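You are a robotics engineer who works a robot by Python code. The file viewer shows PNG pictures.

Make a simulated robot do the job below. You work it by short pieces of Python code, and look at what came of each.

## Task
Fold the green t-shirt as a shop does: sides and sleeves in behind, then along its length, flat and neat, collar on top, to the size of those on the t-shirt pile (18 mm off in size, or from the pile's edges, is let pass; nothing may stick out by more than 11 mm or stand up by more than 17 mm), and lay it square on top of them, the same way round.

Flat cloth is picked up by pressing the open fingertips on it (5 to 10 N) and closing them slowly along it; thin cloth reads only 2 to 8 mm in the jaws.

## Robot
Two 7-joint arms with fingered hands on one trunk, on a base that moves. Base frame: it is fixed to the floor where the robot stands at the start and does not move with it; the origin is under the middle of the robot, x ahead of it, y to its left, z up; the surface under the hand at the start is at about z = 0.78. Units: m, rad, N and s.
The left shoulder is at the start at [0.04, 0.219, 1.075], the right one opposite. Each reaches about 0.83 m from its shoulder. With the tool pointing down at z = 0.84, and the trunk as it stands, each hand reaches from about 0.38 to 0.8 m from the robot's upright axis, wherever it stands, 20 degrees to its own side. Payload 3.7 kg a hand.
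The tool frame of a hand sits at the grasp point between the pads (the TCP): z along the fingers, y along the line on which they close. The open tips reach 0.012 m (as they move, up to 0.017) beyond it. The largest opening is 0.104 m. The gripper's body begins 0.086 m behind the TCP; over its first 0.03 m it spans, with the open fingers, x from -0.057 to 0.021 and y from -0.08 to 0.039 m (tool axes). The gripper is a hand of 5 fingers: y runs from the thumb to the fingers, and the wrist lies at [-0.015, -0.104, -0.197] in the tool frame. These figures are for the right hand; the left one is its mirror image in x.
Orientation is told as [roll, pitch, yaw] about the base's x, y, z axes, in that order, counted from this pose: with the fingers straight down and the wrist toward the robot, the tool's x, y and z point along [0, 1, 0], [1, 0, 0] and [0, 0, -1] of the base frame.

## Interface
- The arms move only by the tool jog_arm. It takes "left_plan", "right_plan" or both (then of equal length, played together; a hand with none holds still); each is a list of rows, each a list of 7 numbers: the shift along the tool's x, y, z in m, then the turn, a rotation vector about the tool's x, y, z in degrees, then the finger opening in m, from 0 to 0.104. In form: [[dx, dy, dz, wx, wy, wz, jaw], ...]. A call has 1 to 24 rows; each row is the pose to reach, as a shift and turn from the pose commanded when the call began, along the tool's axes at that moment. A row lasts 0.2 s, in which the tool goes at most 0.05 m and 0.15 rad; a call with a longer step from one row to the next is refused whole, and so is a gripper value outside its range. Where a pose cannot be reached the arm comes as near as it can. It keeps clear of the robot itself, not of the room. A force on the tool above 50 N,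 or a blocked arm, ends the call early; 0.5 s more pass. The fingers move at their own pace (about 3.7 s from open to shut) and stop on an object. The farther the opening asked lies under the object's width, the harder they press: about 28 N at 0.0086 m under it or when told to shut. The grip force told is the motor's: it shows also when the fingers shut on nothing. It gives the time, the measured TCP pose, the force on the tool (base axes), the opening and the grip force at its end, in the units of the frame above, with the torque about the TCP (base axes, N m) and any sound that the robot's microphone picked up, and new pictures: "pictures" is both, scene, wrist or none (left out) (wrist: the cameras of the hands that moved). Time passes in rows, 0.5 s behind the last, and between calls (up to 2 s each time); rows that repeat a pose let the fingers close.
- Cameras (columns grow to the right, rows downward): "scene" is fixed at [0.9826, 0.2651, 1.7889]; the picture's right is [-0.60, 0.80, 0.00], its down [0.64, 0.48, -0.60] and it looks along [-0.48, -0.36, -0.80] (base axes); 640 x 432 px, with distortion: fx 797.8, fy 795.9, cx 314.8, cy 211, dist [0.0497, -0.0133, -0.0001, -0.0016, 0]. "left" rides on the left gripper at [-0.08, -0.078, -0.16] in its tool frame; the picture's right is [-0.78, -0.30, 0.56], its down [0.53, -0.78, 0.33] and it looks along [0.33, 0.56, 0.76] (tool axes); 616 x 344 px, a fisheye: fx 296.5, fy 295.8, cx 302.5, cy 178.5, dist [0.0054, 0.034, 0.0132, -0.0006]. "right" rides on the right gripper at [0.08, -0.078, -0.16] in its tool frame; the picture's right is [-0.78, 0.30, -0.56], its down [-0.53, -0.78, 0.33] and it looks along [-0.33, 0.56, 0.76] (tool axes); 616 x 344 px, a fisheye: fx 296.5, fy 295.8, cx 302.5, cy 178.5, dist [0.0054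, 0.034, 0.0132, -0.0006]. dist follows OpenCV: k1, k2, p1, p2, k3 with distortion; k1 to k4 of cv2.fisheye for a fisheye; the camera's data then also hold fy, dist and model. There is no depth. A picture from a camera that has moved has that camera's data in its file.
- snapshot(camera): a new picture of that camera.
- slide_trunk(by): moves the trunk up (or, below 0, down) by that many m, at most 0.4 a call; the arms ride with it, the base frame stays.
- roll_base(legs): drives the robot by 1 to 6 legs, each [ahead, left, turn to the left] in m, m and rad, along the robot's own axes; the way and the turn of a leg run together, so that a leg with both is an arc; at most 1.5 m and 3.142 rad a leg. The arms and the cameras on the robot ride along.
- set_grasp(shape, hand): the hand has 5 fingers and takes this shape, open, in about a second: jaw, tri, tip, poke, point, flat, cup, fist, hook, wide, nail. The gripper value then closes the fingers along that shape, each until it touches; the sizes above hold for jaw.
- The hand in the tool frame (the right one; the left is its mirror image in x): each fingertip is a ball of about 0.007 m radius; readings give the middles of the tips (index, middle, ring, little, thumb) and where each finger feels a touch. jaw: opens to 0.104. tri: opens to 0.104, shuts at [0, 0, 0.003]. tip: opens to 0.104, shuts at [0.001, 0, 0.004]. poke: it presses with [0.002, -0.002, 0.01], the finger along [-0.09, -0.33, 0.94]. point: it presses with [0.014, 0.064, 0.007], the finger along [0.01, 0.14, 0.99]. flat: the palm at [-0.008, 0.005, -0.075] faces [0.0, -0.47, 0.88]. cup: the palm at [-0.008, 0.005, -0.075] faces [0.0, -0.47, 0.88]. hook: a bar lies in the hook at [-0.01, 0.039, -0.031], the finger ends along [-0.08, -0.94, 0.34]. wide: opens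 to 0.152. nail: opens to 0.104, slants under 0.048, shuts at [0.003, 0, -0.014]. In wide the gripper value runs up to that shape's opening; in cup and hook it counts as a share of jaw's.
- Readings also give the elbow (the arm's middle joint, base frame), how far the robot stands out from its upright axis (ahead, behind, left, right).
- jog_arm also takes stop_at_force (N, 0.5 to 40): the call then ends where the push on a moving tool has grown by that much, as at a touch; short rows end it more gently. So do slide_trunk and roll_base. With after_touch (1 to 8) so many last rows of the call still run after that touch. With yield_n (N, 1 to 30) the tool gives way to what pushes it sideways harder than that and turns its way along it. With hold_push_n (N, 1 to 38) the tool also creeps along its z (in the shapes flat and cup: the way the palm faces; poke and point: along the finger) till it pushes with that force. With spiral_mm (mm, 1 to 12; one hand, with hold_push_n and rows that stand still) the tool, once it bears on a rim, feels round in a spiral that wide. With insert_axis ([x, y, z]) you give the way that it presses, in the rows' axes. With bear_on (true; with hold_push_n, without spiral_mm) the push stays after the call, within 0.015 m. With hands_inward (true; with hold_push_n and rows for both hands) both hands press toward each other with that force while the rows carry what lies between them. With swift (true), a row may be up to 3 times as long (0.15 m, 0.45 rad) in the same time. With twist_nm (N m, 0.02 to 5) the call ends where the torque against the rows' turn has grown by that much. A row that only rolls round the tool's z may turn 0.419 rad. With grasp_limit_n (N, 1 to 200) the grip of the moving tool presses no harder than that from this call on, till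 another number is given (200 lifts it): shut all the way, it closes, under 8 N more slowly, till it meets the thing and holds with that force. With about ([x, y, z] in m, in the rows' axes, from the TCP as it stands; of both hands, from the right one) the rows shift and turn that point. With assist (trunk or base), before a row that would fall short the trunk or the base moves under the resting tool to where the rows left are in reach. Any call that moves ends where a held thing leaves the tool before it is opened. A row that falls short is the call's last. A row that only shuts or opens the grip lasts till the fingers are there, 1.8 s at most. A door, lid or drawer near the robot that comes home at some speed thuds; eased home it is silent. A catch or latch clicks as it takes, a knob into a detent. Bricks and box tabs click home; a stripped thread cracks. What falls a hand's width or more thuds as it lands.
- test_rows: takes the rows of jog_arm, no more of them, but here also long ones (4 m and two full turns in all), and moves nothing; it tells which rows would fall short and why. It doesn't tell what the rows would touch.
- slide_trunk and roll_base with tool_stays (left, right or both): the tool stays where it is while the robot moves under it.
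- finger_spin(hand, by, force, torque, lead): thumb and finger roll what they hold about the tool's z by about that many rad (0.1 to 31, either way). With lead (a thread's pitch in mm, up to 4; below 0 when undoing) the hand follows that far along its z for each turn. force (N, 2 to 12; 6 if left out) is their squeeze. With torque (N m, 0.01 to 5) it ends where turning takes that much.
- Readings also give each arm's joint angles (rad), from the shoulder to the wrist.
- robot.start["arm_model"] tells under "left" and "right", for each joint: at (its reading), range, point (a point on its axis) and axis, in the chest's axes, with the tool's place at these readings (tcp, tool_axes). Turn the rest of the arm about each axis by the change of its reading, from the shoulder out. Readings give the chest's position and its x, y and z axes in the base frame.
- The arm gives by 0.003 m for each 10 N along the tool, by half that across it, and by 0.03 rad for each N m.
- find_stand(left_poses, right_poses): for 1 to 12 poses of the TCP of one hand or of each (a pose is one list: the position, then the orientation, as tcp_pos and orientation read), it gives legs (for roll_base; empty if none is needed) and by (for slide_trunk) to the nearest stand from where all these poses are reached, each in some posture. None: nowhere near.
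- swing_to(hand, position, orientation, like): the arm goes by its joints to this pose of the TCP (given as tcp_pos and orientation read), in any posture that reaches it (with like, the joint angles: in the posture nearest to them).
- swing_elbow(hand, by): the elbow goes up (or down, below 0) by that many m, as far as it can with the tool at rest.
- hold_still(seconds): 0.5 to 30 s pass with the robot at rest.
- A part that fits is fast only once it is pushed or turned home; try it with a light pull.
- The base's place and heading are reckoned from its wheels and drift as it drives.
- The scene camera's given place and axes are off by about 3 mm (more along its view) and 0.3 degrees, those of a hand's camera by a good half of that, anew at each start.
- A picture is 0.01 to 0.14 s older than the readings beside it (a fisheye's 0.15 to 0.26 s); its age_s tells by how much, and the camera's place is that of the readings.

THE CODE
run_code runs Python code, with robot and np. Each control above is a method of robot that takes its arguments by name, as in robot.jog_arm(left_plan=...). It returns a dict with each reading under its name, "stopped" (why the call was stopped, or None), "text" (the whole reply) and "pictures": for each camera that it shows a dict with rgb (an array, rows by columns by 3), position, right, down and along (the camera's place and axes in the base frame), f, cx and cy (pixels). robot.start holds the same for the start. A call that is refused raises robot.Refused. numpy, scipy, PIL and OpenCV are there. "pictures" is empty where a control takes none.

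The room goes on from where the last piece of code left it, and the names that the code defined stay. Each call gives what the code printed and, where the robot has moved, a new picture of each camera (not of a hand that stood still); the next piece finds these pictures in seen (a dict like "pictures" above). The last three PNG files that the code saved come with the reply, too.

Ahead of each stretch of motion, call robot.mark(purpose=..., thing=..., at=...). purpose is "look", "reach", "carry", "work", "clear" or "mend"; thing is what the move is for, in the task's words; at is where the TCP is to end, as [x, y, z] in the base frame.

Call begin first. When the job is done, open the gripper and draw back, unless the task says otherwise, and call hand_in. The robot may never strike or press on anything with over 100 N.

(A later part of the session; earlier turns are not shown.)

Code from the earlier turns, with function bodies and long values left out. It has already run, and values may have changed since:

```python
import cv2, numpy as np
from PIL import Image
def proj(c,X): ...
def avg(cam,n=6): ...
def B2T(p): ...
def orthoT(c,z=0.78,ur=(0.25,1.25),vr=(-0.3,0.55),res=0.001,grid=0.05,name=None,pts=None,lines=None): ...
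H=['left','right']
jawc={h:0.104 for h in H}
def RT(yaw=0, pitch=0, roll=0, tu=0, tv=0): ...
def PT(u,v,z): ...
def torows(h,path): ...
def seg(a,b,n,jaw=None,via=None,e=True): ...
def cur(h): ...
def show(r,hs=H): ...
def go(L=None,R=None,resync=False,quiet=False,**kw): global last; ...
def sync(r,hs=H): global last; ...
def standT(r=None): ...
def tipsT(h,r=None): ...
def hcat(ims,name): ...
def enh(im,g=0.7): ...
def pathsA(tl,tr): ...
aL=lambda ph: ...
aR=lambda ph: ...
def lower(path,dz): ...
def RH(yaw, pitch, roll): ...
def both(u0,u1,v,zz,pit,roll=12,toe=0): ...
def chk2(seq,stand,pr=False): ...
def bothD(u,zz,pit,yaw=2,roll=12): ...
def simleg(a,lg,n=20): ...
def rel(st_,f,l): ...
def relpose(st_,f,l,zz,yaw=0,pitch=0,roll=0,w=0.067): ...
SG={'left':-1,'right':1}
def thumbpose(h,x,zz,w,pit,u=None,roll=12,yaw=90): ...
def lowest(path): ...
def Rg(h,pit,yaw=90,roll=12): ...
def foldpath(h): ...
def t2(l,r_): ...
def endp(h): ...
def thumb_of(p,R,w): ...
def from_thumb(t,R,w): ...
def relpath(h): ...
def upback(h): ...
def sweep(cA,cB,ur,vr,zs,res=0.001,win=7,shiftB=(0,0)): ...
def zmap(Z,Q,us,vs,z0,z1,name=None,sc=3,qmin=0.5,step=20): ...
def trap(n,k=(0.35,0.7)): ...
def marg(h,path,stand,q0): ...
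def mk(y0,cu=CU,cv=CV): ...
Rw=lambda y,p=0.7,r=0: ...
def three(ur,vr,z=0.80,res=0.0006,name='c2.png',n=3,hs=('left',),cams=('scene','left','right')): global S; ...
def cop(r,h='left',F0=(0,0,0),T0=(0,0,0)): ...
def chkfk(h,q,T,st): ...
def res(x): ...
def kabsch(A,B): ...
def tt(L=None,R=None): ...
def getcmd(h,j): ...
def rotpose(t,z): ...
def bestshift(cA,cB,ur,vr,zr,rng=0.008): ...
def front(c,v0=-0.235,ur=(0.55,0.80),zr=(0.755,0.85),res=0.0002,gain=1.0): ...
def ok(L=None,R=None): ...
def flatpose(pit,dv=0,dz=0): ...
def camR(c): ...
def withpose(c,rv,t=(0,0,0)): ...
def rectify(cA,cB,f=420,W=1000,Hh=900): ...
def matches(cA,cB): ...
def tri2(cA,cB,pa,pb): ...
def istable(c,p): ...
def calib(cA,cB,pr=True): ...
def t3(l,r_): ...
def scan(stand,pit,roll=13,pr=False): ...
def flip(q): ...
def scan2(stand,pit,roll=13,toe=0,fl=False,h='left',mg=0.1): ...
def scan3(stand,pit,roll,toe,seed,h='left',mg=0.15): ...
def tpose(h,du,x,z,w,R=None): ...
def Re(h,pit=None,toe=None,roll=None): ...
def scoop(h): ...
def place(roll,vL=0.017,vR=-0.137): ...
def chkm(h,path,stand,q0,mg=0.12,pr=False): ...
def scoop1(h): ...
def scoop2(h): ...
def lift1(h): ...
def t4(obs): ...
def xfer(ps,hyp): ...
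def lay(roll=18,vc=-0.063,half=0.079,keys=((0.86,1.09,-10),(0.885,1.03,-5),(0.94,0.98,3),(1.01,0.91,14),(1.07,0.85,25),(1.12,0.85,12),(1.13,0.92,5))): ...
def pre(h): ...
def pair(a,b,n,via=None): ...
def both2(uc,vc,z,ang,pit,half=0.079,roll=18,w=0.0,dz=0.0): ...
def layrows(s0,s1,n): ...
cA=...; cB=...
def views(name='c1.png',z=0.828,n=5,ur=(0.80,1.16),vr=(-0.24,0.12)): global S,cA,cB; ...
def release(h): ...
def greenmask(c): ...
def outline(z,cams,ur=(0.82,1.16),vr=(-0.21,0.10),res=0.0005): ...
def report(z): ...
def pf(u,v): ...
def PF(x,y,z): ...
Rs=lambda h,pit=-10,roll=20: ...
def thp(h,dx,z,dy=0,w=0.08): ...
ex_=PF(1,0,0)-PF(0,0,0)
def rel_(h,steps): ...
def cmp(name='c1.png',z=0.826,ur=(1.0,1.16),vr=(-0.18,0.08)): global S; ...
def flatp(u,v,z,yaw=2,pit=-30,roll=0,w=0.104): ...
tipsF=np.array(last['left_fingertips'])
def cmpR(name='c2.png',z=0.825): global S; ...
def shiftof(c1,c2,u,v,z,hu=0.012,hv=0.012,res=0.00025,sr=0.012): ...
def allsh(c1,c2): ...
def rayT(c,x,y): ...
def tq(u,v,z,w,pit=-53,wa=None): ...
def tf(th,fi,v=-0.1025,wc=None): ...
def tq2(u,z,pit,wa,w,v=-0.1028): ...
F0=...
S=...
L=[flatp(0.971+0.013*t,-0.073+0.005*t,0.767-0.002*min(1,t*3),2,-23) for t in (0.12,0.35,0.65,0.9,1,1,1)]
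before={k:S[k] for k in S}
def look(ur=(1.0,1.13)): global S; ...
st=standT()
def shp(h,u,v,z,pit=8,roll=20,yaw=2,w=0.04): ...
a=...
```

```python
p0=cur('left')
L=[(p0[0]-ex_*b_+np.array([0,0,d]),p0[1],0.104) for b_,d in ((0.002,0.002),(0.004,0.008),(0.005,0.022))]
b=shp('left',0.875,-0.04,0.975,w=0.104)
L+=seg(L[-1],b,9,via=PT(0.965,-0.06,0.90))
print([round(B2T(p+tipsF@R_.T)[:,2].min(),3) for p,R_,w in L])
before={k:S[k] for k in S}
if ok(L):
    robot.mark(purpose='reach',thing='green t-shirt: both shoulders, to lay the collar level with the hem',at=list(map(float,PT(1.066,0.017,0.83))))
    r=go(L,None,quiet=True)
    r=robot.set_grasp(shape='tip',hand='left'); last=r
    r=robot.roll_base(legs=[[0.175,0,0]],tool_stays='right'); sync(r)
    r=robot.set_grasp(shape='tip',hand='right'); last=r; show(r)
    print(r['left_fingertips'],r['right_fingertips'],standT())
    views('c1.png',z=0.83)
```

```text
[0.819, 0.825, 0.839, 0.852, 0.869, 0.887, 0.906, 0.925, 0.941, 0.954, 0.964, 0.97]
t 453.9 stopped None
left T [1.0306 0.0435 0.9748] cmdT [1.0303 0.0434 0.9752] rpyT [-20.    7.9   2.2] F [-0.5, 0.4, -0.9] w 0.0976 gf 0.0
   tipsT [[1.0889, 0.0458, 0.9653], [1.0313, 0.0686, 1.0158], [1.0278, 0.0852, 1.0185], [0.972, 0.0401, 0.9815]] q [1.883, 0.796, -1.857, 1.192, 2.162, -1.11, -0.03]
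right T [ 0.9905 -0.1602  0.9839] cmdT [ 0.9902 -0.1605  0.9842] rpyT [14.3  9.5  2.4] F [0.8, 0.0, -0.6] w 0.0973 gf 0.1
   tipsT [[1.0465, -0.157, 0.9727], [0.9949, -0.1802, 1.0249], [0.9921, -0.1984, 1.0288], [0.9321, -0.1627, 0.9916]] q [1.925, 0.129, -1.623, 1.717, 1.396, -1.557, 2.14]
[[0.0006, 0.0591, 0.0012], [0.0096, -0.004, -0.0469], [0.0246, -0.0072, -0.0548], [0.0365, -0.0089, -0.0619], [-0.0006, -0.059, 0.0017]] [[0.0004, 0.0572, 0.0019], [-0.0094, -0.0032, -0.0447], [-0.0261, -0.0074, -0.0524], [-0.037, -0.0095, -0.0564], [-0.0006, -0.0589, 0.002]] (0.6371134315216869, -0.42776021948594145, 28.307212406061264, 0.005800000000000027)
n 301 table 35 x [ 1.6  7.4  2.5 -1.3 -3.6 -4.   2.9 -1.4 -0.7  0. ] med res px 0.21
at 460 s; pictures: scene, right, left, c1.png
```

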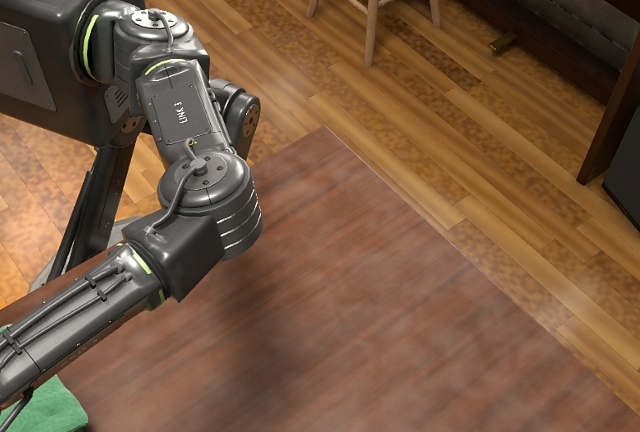

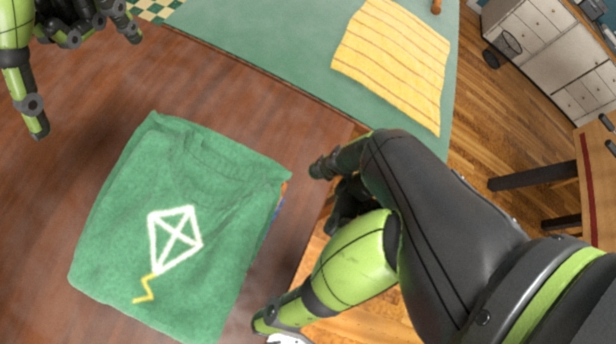

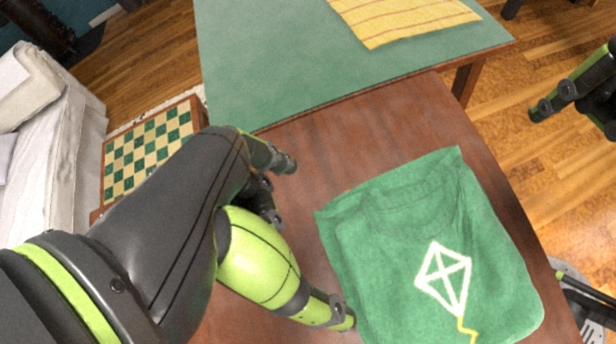

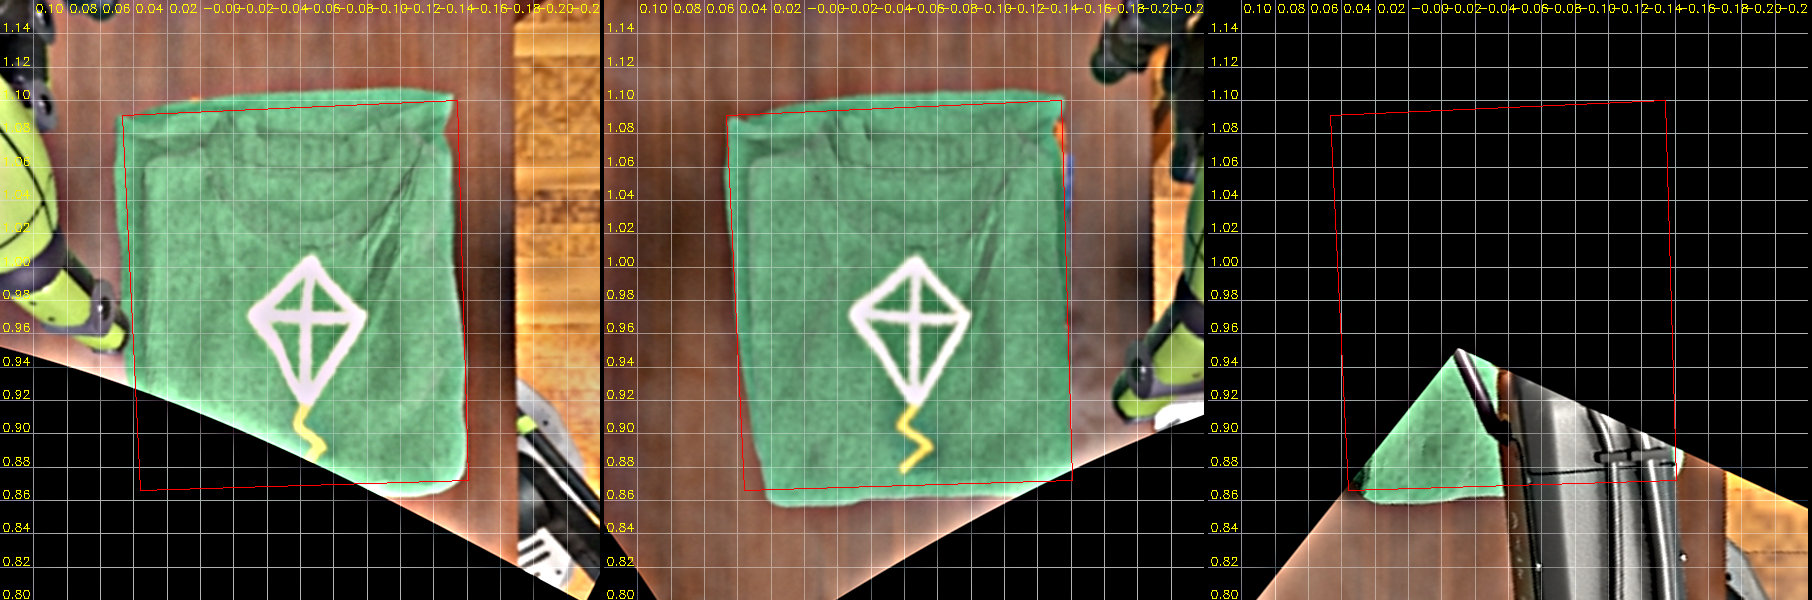

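```python
Z,Q,us,vs=sweep(cA,cB,(0.84,1.14),(-0.19,0.09),np.arange(0.80,0.875,0.001),win=5)
zmap(Z,Q,us,vs,0.81,0.865,'c1.png',sc=3,qmin=0.4)
Image.fromarray(np.vstack([enh(orthoT(c,z=0.83,ur=(1.01,1.12),vr=(-0.18,0.07),res=0.0002,grid=0.02),0.3) for c in (cA,cB)])).save('c2.png')
```

```text
at 460 s; pictures: c1.png, c2.png
```

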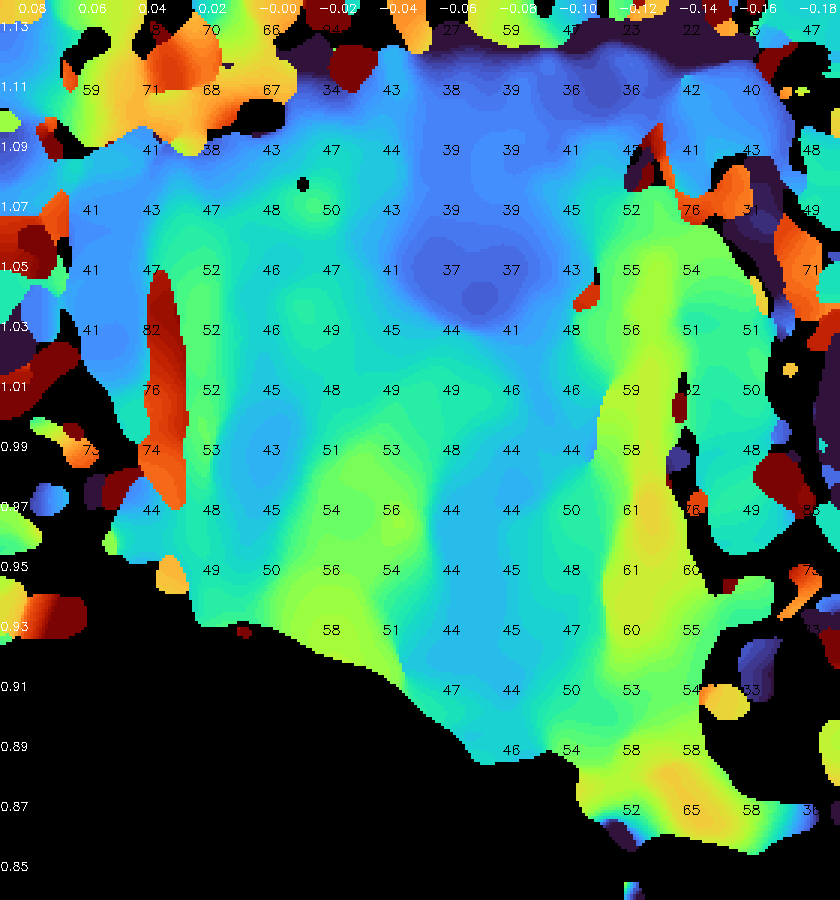

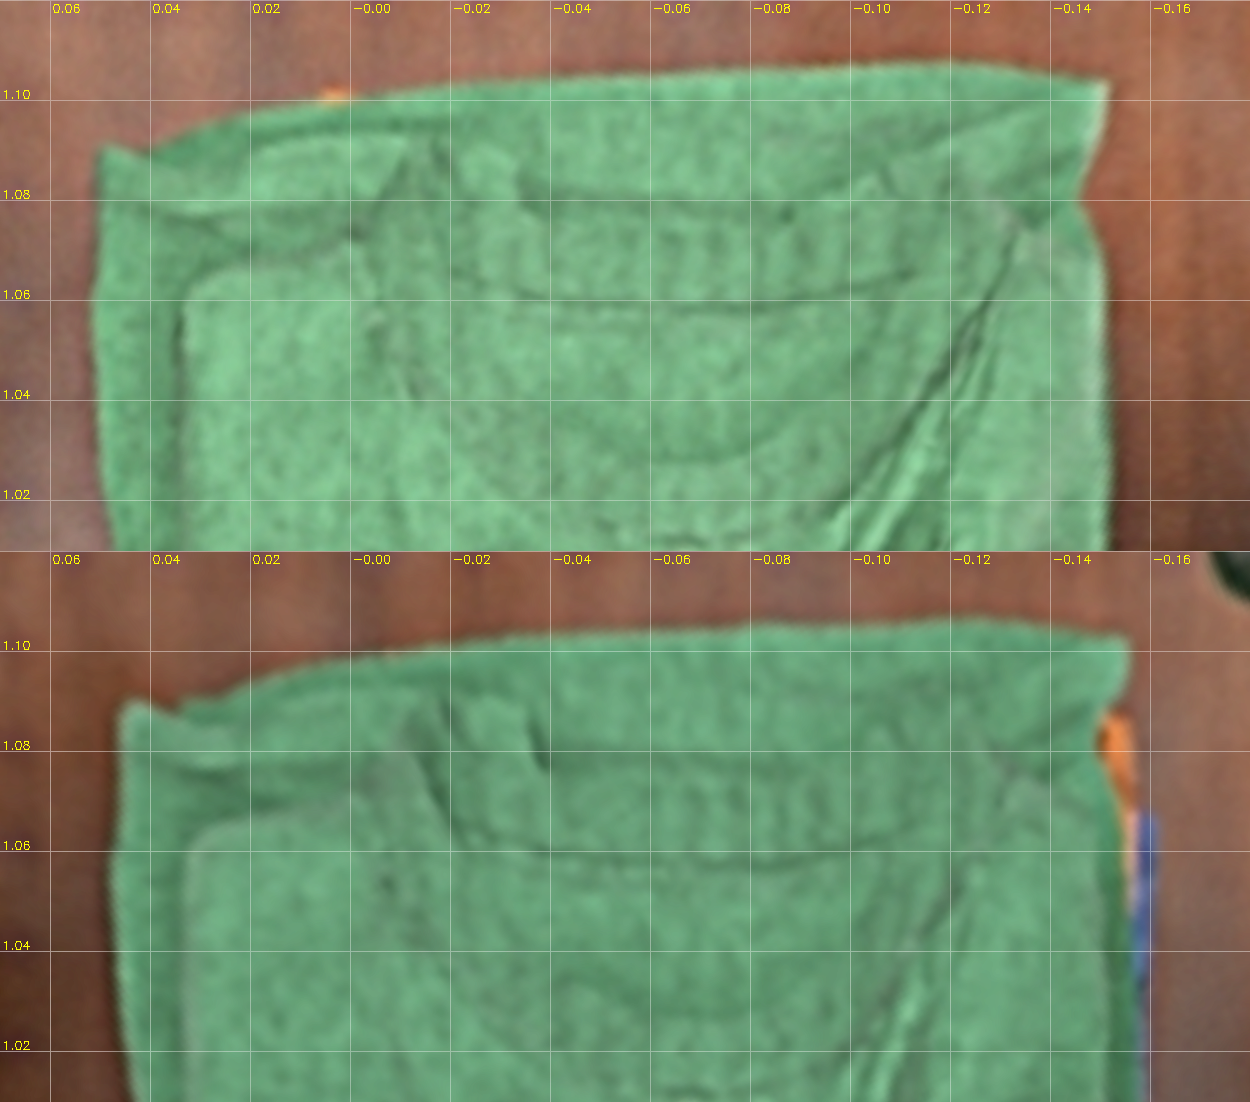

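```python
jawc['left']=jawc['right']=0.098
def pin(h,u,v,z,w,pit=9,roll=20,yaw=2):
    R_=RT(yaw=yaw,pitch=pit,roll=SG[h]*roll); return (PT(u,v,z)-R_@np.array([0,0,0.003]),R_,w)
G={'left':(1.063,0.015),'right':(1.068,-0.136)}
tg={h:pin(h,G[h][0],G[h][1],0.848,0.021) for h in H}
P_={}
for h in H:
    a=cur(h); path=seg(a,tg[h],13,via=tg[h][0]+np.array([-0.01,0,0.09]))
    ws=np.linspace(0.090,0.021,13); P_[h]=[(p,R_,w) for (p,R_,_),w in zip(path,ws)]; P_[h]+=[P_[h][-1]]*2
if ok(P_['left'],P_['right']):
    r=go(P_['left'],P_['right'])
    S={k:avg(k,6) for k in ['left','right','scene']}
    Image.fromarray(np.vstack([enh(orthoT(S[k],z=0.828,ur=(1.01,1.13),vr=(-0.18,0.07),res=0.0002,grid=0.02),0.3) for k in H])).save('c2.png')
    A=S['left']['rgb'][130:344,250:616]; B=S['right']['rgb'][130:344,0:366]
    Image.fromarray(np.vstack([enh(cv2.resize(X_,None,fx=3.5,fy=3.5,interpolation=cv2.INTER_CUBIC),0.3) for X_ in (A,B)])).save('c1.png')
```

```text
t 466.1 stopped None
left T [1.0633 0.0158 0.8509] cmdT [1.0634 0.016  0.8508] rpyT [-20.2   8.9   2.2] F [-0.7, 0.1, -0.2] w 0.021 gf 0.0
   tipsT [[1.0764, 0.0132, 0.8462], [1.0646, 0.0411, 0.8917], [1.0619, 0.0592, 0.895], [1.0475, 0.0149, 0.8516]] q [1.651, 0.695, -1.887, 1.159, 2.128, -0.878, -0.051]
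right T [ 1.0683 -0.1375  0.8507] cmdT [ 1.0685 -0.137   0.8508] rpyT [19.8  8.8  1.7] F [0.9, -0.2, -0.7] w 0.0206 gf 0.0
   tipsT [[1.0849, -0.1353, 0.8439], [1.0716, -0.1609, 0.8935], [1.0692, -0.1799, 0.8955], [1.0504, -0.1371, 0.8508]] q [1.662, 0.178, -1.815, 1.597, 1.063, -1.264, 2.159]
at 466 s; pictures: scene, right, left, c2.png, c1.png
```

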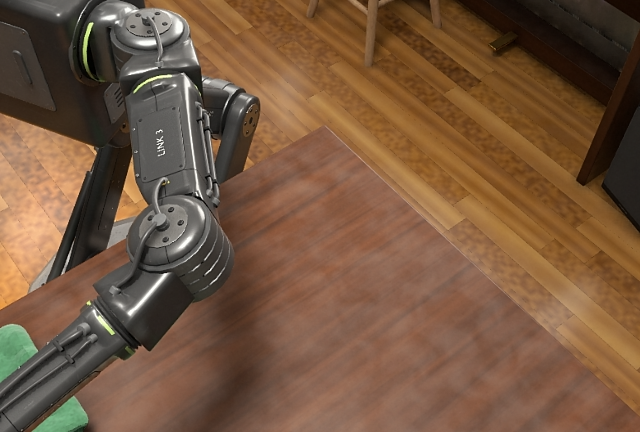

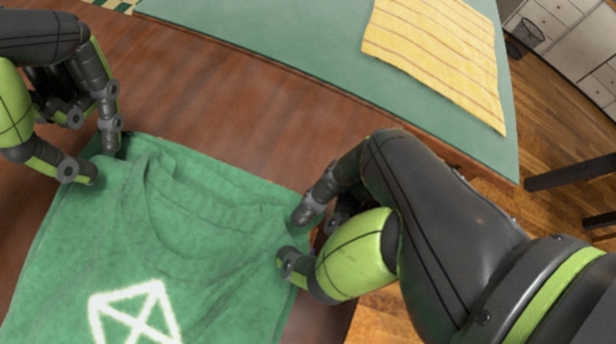

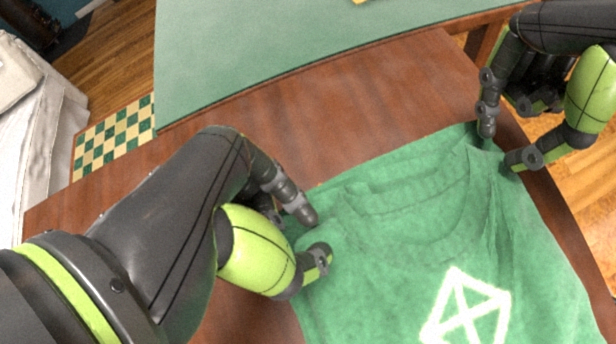

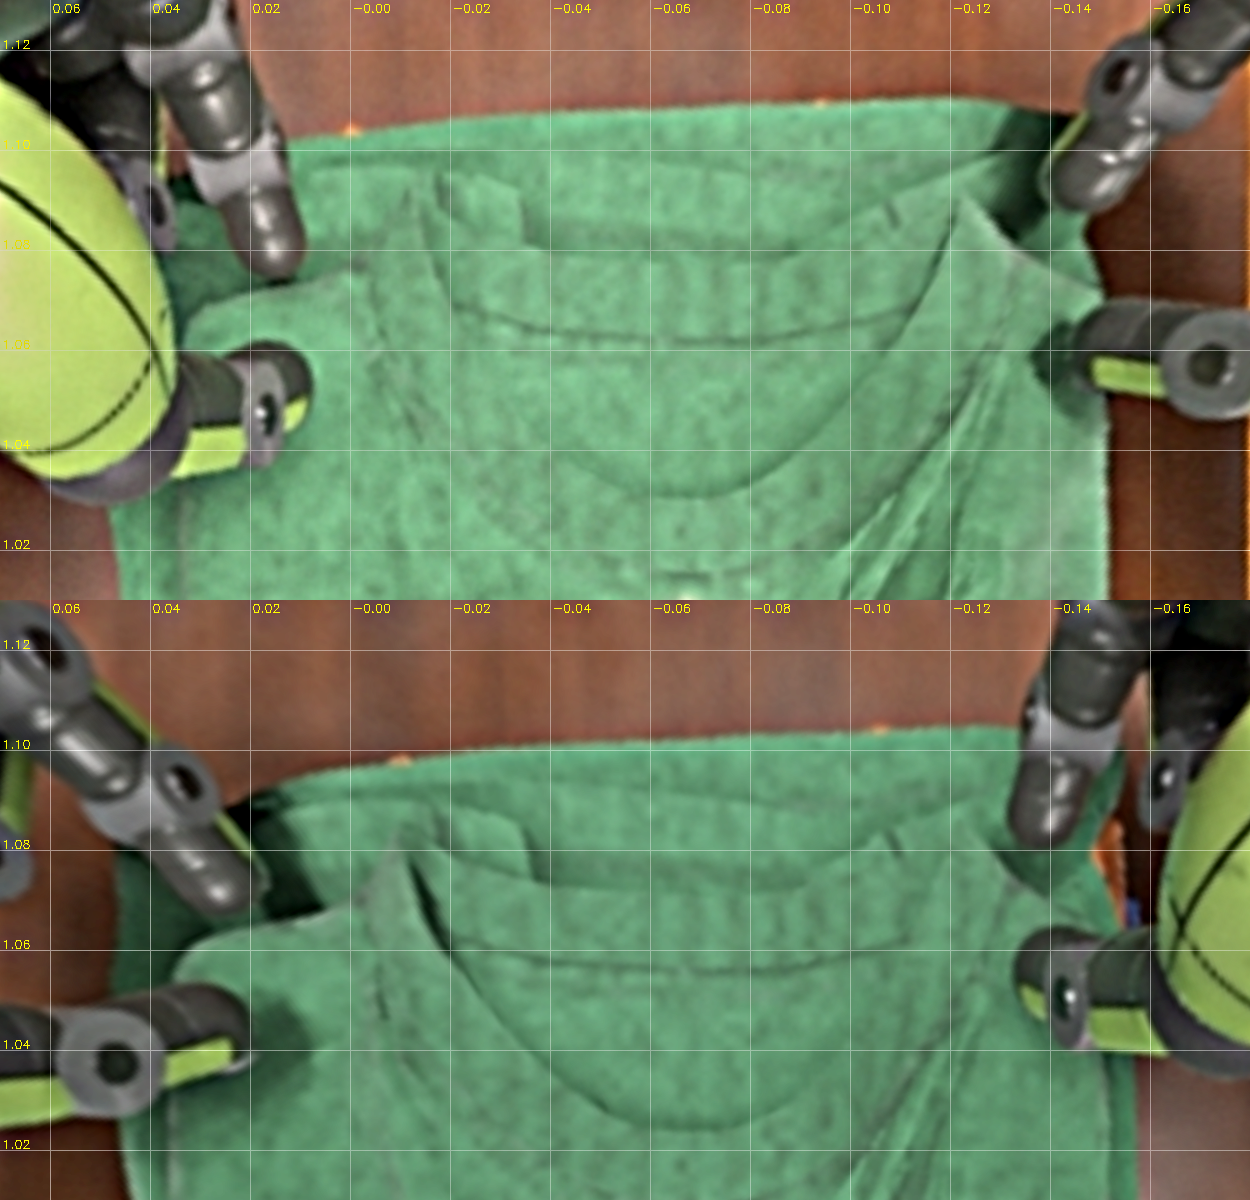

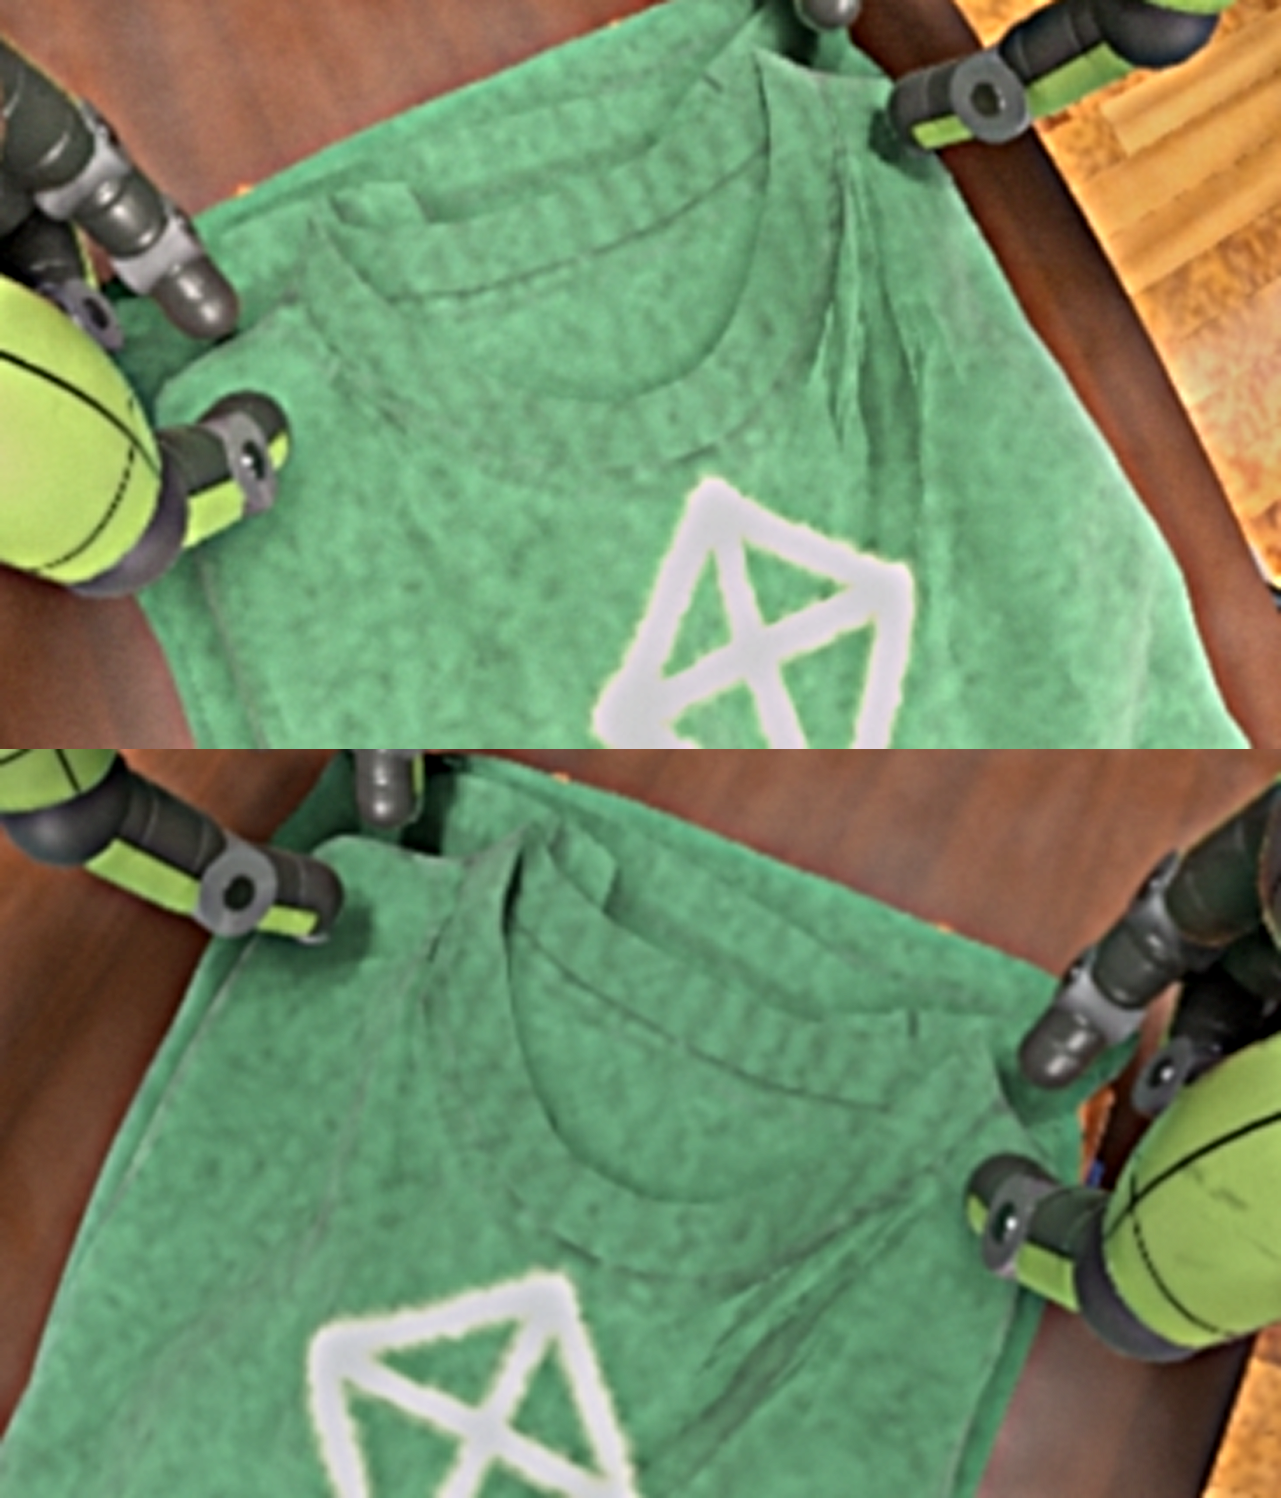

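```python
try:
    cA,cB=calib(S['left'],S['right'])
except Exception as e: print('calib',e)
Z,Q,us,vs=sweep(cA,cB,(1.0,1.12),(-0.17,0.06),np.arange(0.80,0.86,0.0005),res=0.0005,win=6)
zmap(Z,Q,us,vs,0.812,0.845,'c1.png',sc=3,qmin=0.4,step=20)
Image.fromarray(np.vstack([enh(orthoT(c,z=0.832,ur=(1.03,1.12),vr=(-0.18,0.07),res=0.0002,grid=0.01),0.3) for c in (cA,cB)])).save('c2.png')
for h in H:
    tp_=PT(*tipsT(h)[0]); print(h,'index px in L,R',[np.round(proj(c,tp_),1) for c in (cA,cB)],[np.round(proj(S[k],tp_),1) for k in H])
```

```text
n 200 table 36 x [-0.7 10.4  2.8 -5.8 -0.3 -4.3  4.1 -0.8 -1.5 -0. ] med res px 0.26
left index px in L,R [array([306.6, 211.2]), array([112. , 138.3])] [array([309.2, 216.2]), array([116. , 136.6])]
right index px in L,R [array([484.5, 131.3]), array([296.6, 215.2])] [array([487.7, 134.6]), array([299.3, 213.1])]
at 466 s; pictures: c1.png, c2.png
```

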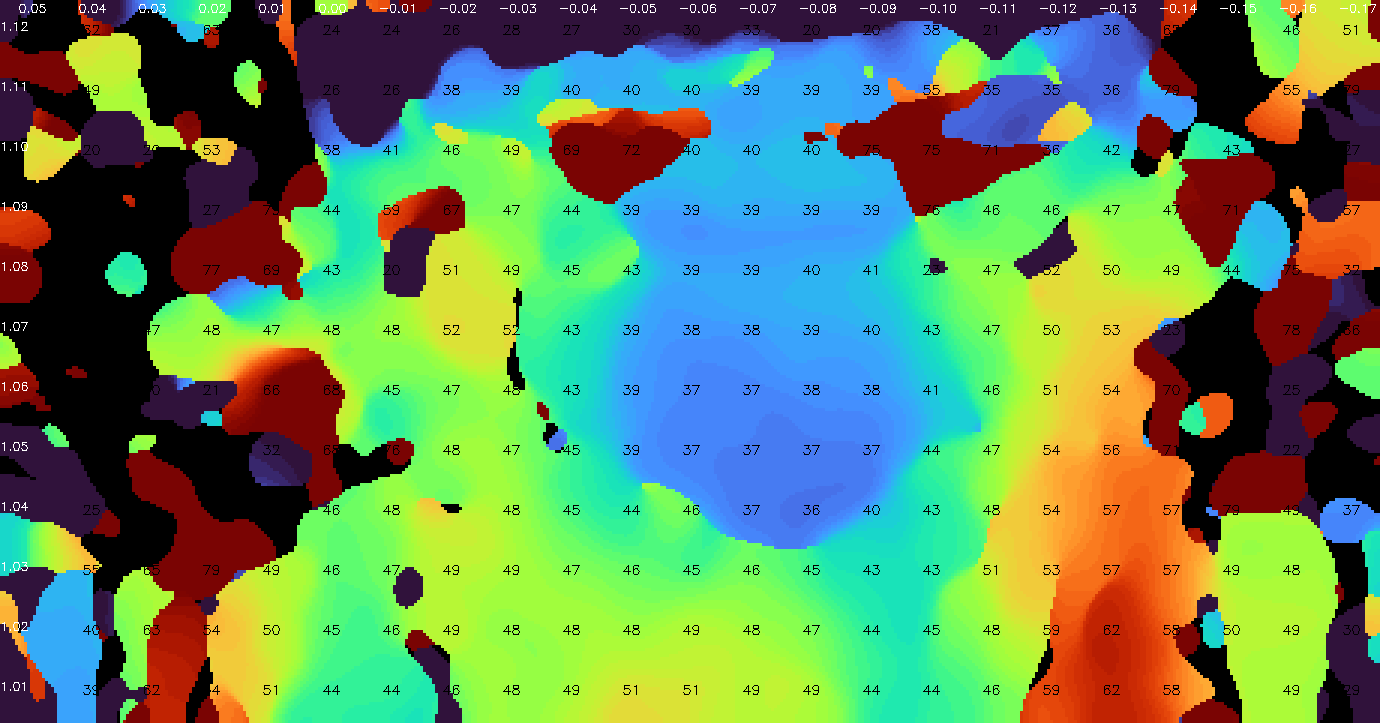

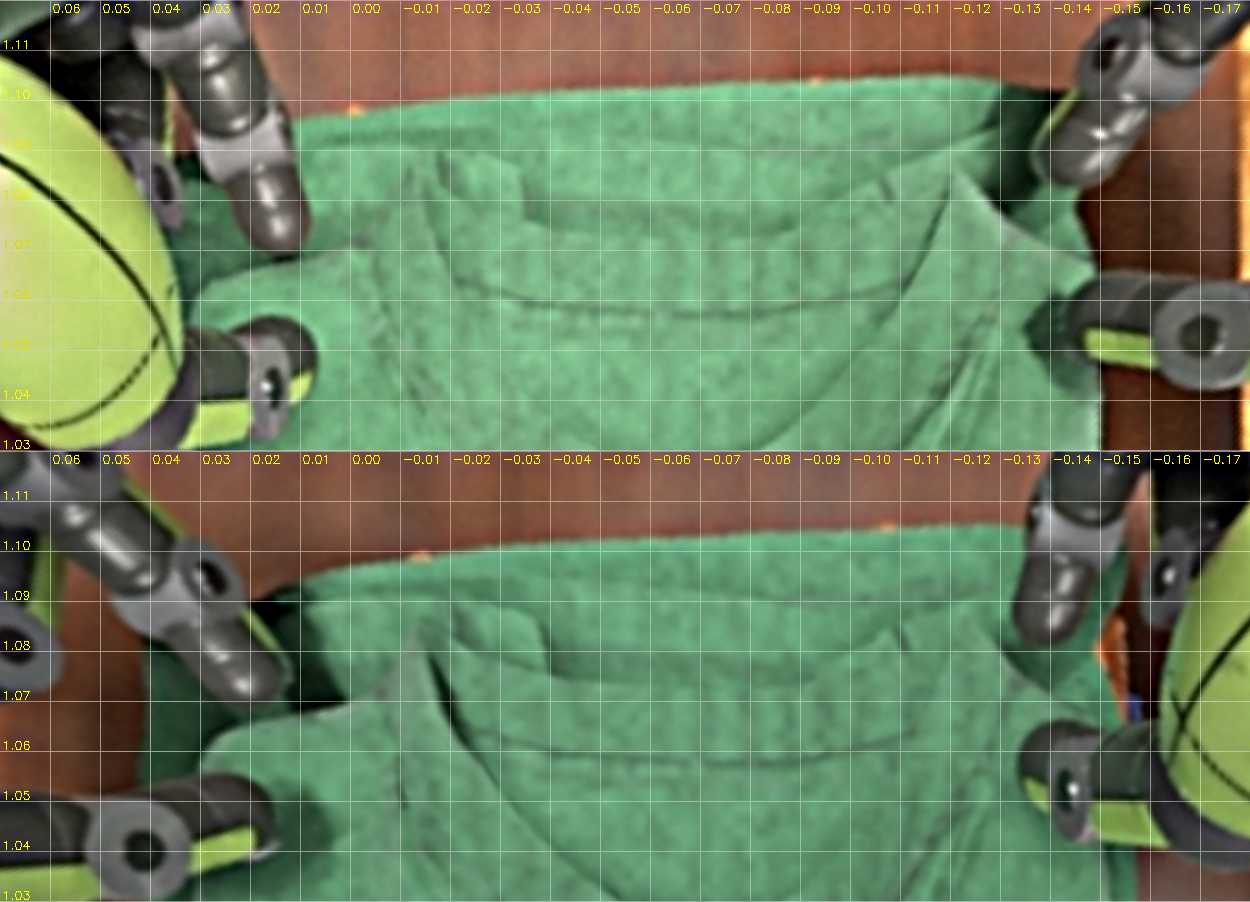

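```python
G={'left':(1.0685,0.015,0.8278),'right':(1.0652,-0.1355,0.8345)}
P_={}
for h in H:
    a=cur(h); b=pin(h,G[h][0],G[h][1],G[h][2],0.021)
    P_[h]=seg(a,b,5,via=b[0]+np.array([0,0,0.015]))+[b]
before={k:S[k] for k in S}
def near(z=0.83):
    global S
    S={k:avg(k,6) for k in ['left','right','scene']}
    Image.fromarray(np.vstack([enh(orthoT(S[k],z=z,ur=(1.01,1.14),vr=(-0.18,0.07),res=0.0002,grid=0.02),0.3) for k in H])).save('c2.png')
    A=S['left']['rgb'][90:320,250:616]; B=S['right']['rgb'][90:320,0:366]
    Image.fromarray(np.vstack([enh(cv2.resize(X_,None,fx=3.5,fy=3.5,interpolation=cv2.INTER_CUBIC),0.3) for X_ in (A,B)])).save('c1.png')
if ok(P_['left'],P_['right']):
    r=go(P_['left'],P_['right']); near()
```

```text
t 468.4 stopped None
left T [1.0691 0.0165 0.83  ] cmdT [1.0689 0.016  0.8306] rpyT [-20.1   8.9   2.2] F [-0.7, 0.3, -0.2] w 0.0217 gf 0.1
   tipsT [[1.0858, 0.0165, 0.8247], [1.0705, 0.0417, 0.8709], [1.0678, 0.0597, 0.8742], [1.0501, 0.0144, 0.83]] q [1.599, 0.668, -1.871, 1.112, 2.126, -0.859, -0.08]
right T [ 1.0655 -0.1369  0.8373] cmdT [ 1.0657 -0.1365  0.8373] rpyT [19.8  8.8  1.7] F [0.9, 0.0, -0.7] w 0.0199 gf 0.1
   tipsT [[1.0821, -0.1347, 0.8305], [1.0688, -0.1603, 0.8801], [1.0666, -0.1791, 0.8811], [1.0476, -0.1365, 0.8374]] q [1.635, 0.171, -1.826, 1.593, 1.035, -1.257, 2.176]
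at 468 s; pictures: scene, right, left, c2.png, c1.png
```

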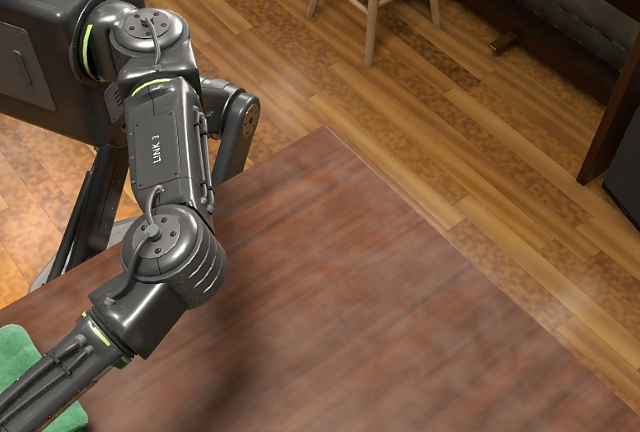

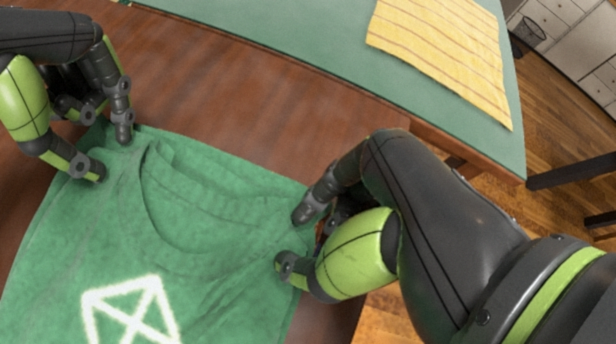

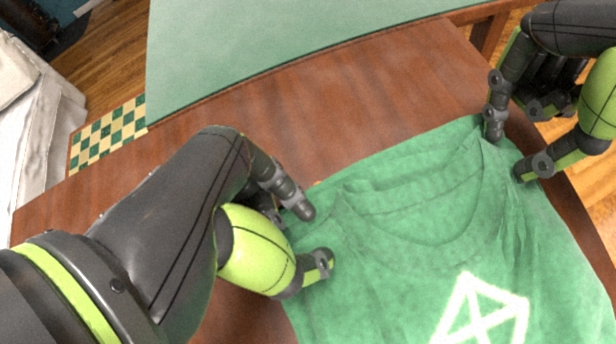

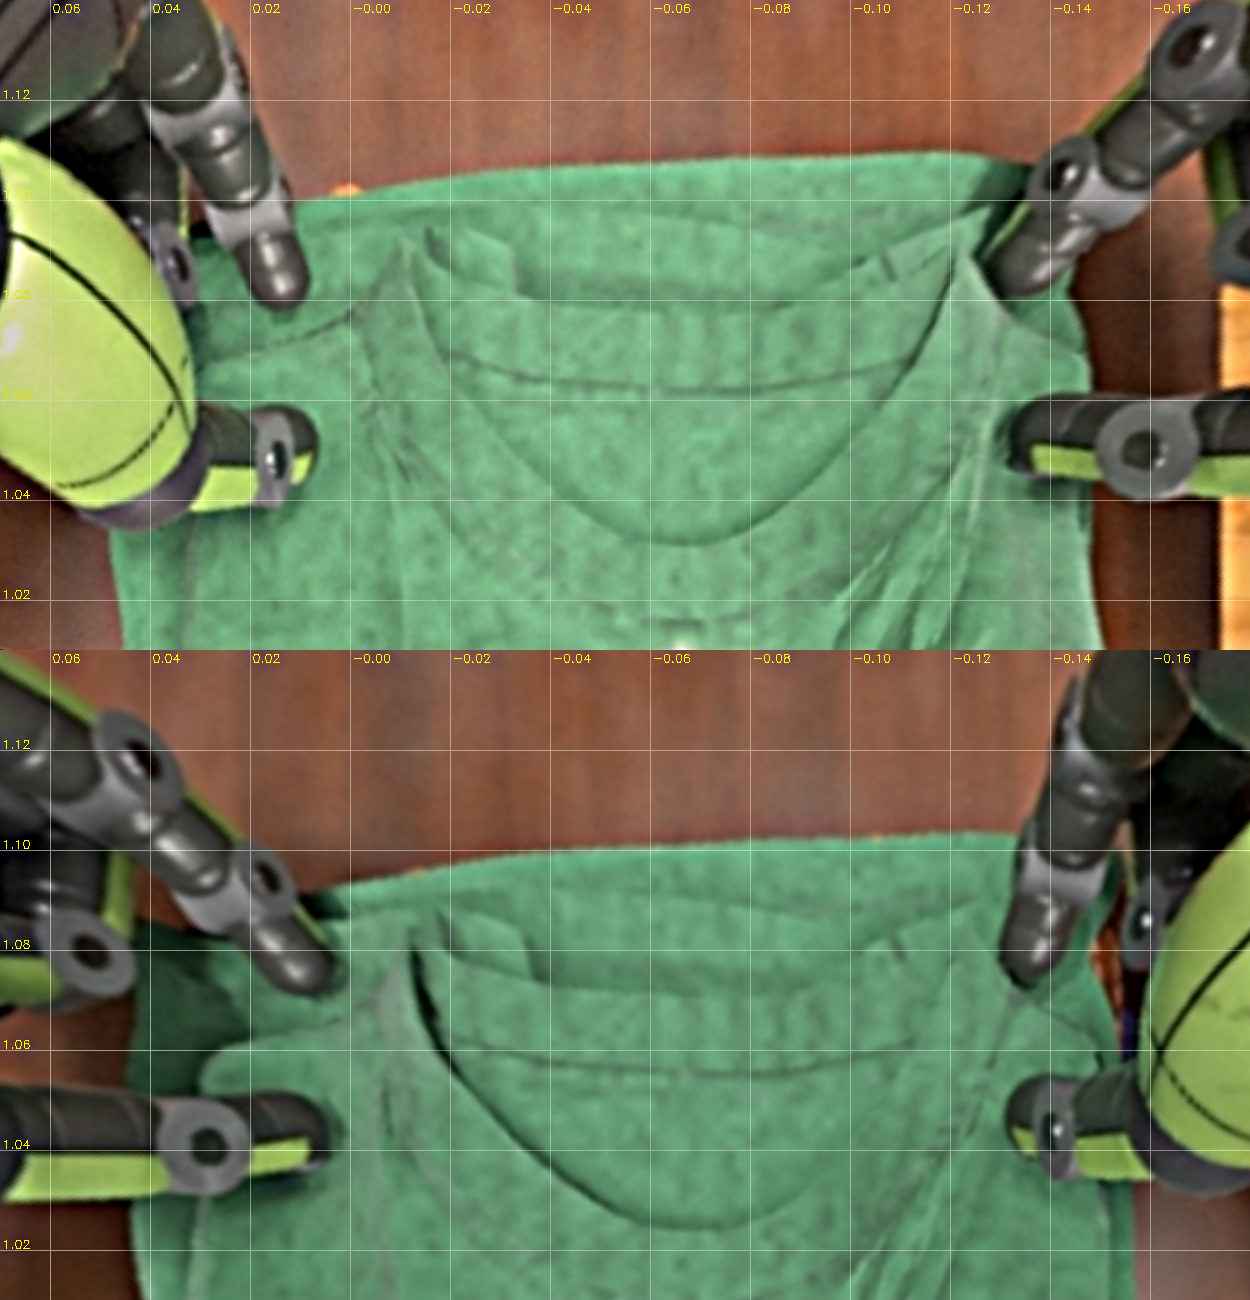

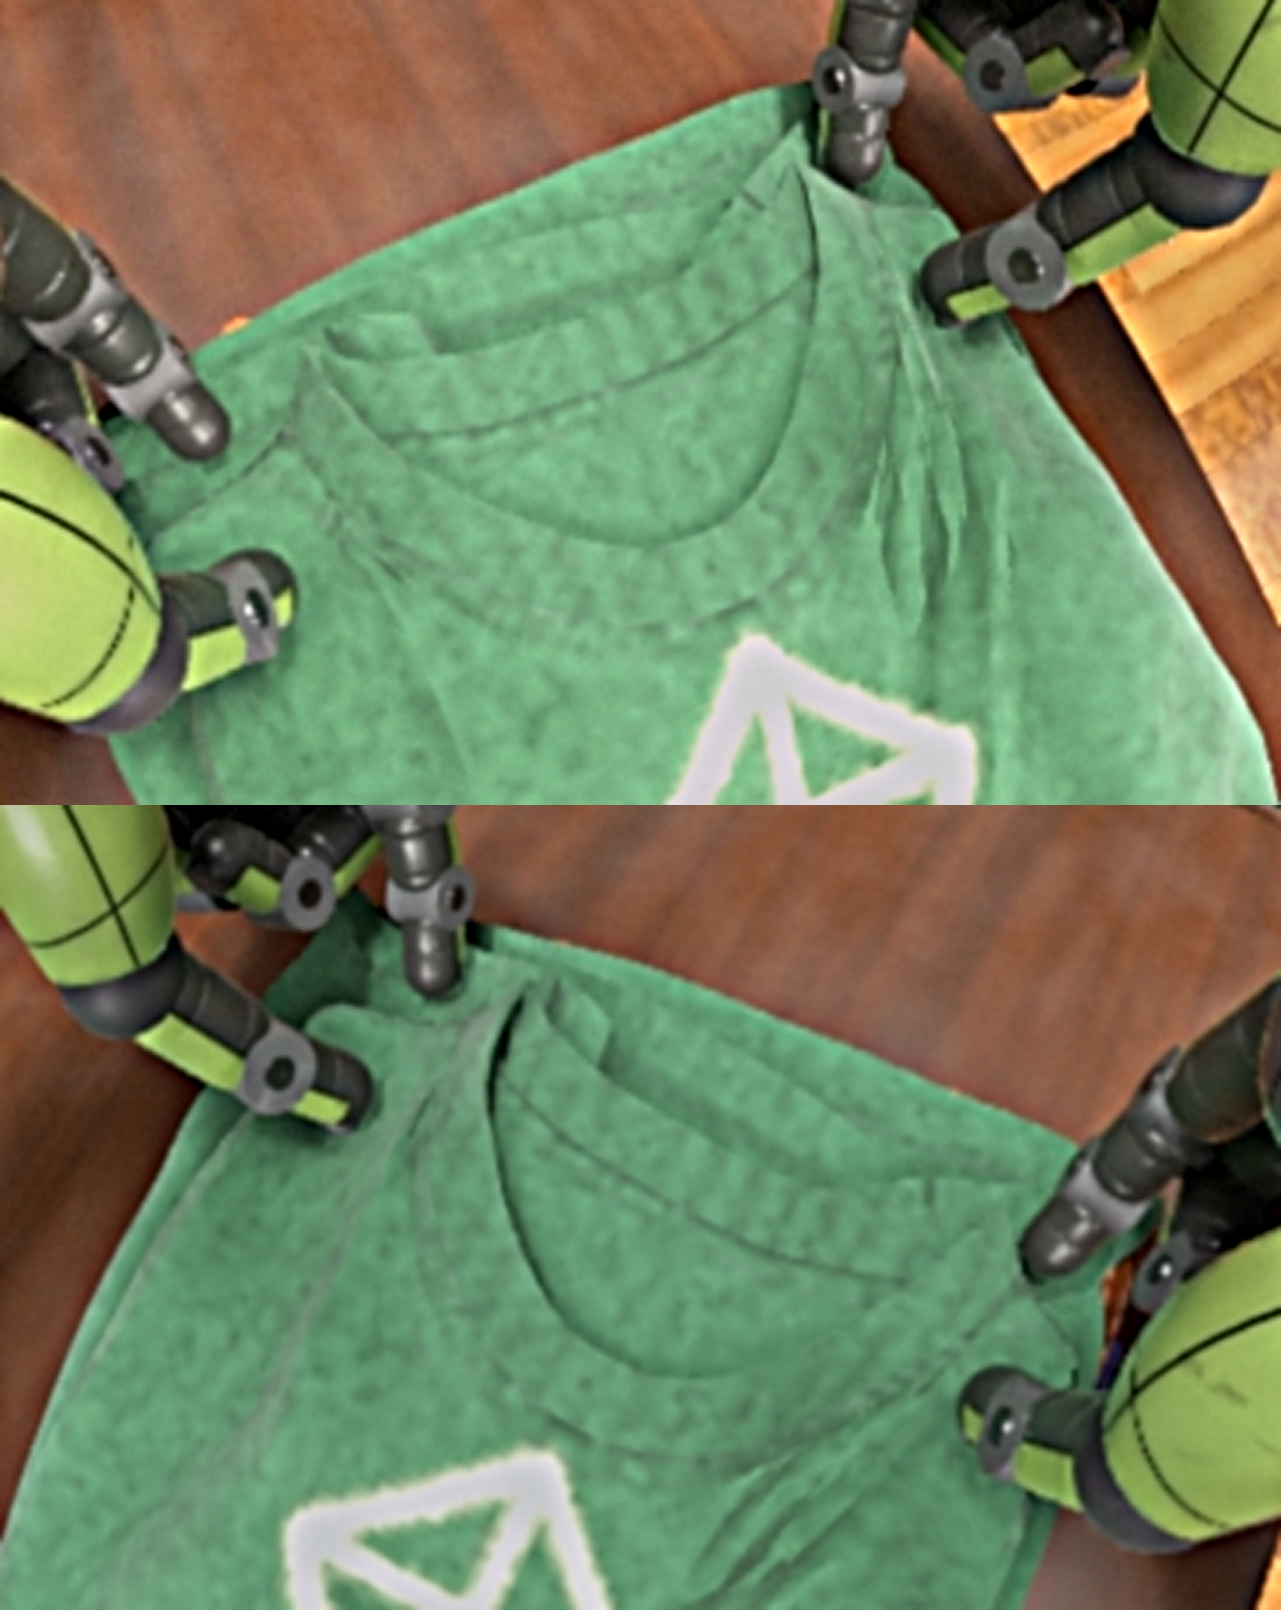

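```python
P_={}
for h,back in (('left',0.003),('right',0.001)):
    P_[h]=rel_(h,[(-back*0.3,0,0,0.015),(-back*0.7,0,0,0.0),(-back,0,0,0.0),(-back,0,0,0.0),(-back,0,0,0.0),(-back,0,0,0.0),(-back,0,0.002,0.0),(-back+0.001,0,0.006,0.0),(-back+0.002,0,0.011,0.0),(-back+0.003,0,0.013,0.0),(-back+0.003,0,0.013,0.0)])
if ok(P_['left'],P_['right']):
    robot.mark(purpose='work',thing='green t-shirt: lift the shoulders and lay the collar level with the hem',at=list(map(float,PT(1.09,-0.135,0.835))))
    r=go(P_['left'],P_['right'],grasp_limit_n=10); near()
```

```text
t 471.1 stopped stopped in row 11 (left hand): the held thing left the tool; the commanded pose is now the measured one
left T [1.0693 0.0157 0.8427] cmdT [1.0693 0.0157 0.8427] rpyT [-20.2   8.9   2.2] F [-0.6, 0.4, -1.1] w 0.0 gf 2.7
   tipsT [[1.0771, 0.0132, 0.8376], [1.0707, 0.0404, 0.8854], [1.067, 0.0595, 0.8879], [1.0629, 0.015, 0.8406]] q [1.621, 0.674, -1.864, 1.121, 2.119, -0.881, -0.065]
right T [ 1.0681 -0.1363  0.8503] cmdT [ 1.0681 -0.1363  0.8503] rpyT [19.8  8.8  1.7] F [0.8, -0.2, -0.8] w 0.0 gf 4.4
   tipsT [[1.0701, -0.1329, 0.846], [1.0736, -0.1625, 0.901], [1.0698, -0.1817, 0.9013], [1.0611, -0.1361, 0.8472]] q [1.653, 0.176, -1.806, 1.592, 1.058, -1.271, 2.154]
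at 479 s; pictures: scene, right, left, c2.png, c1.png
```

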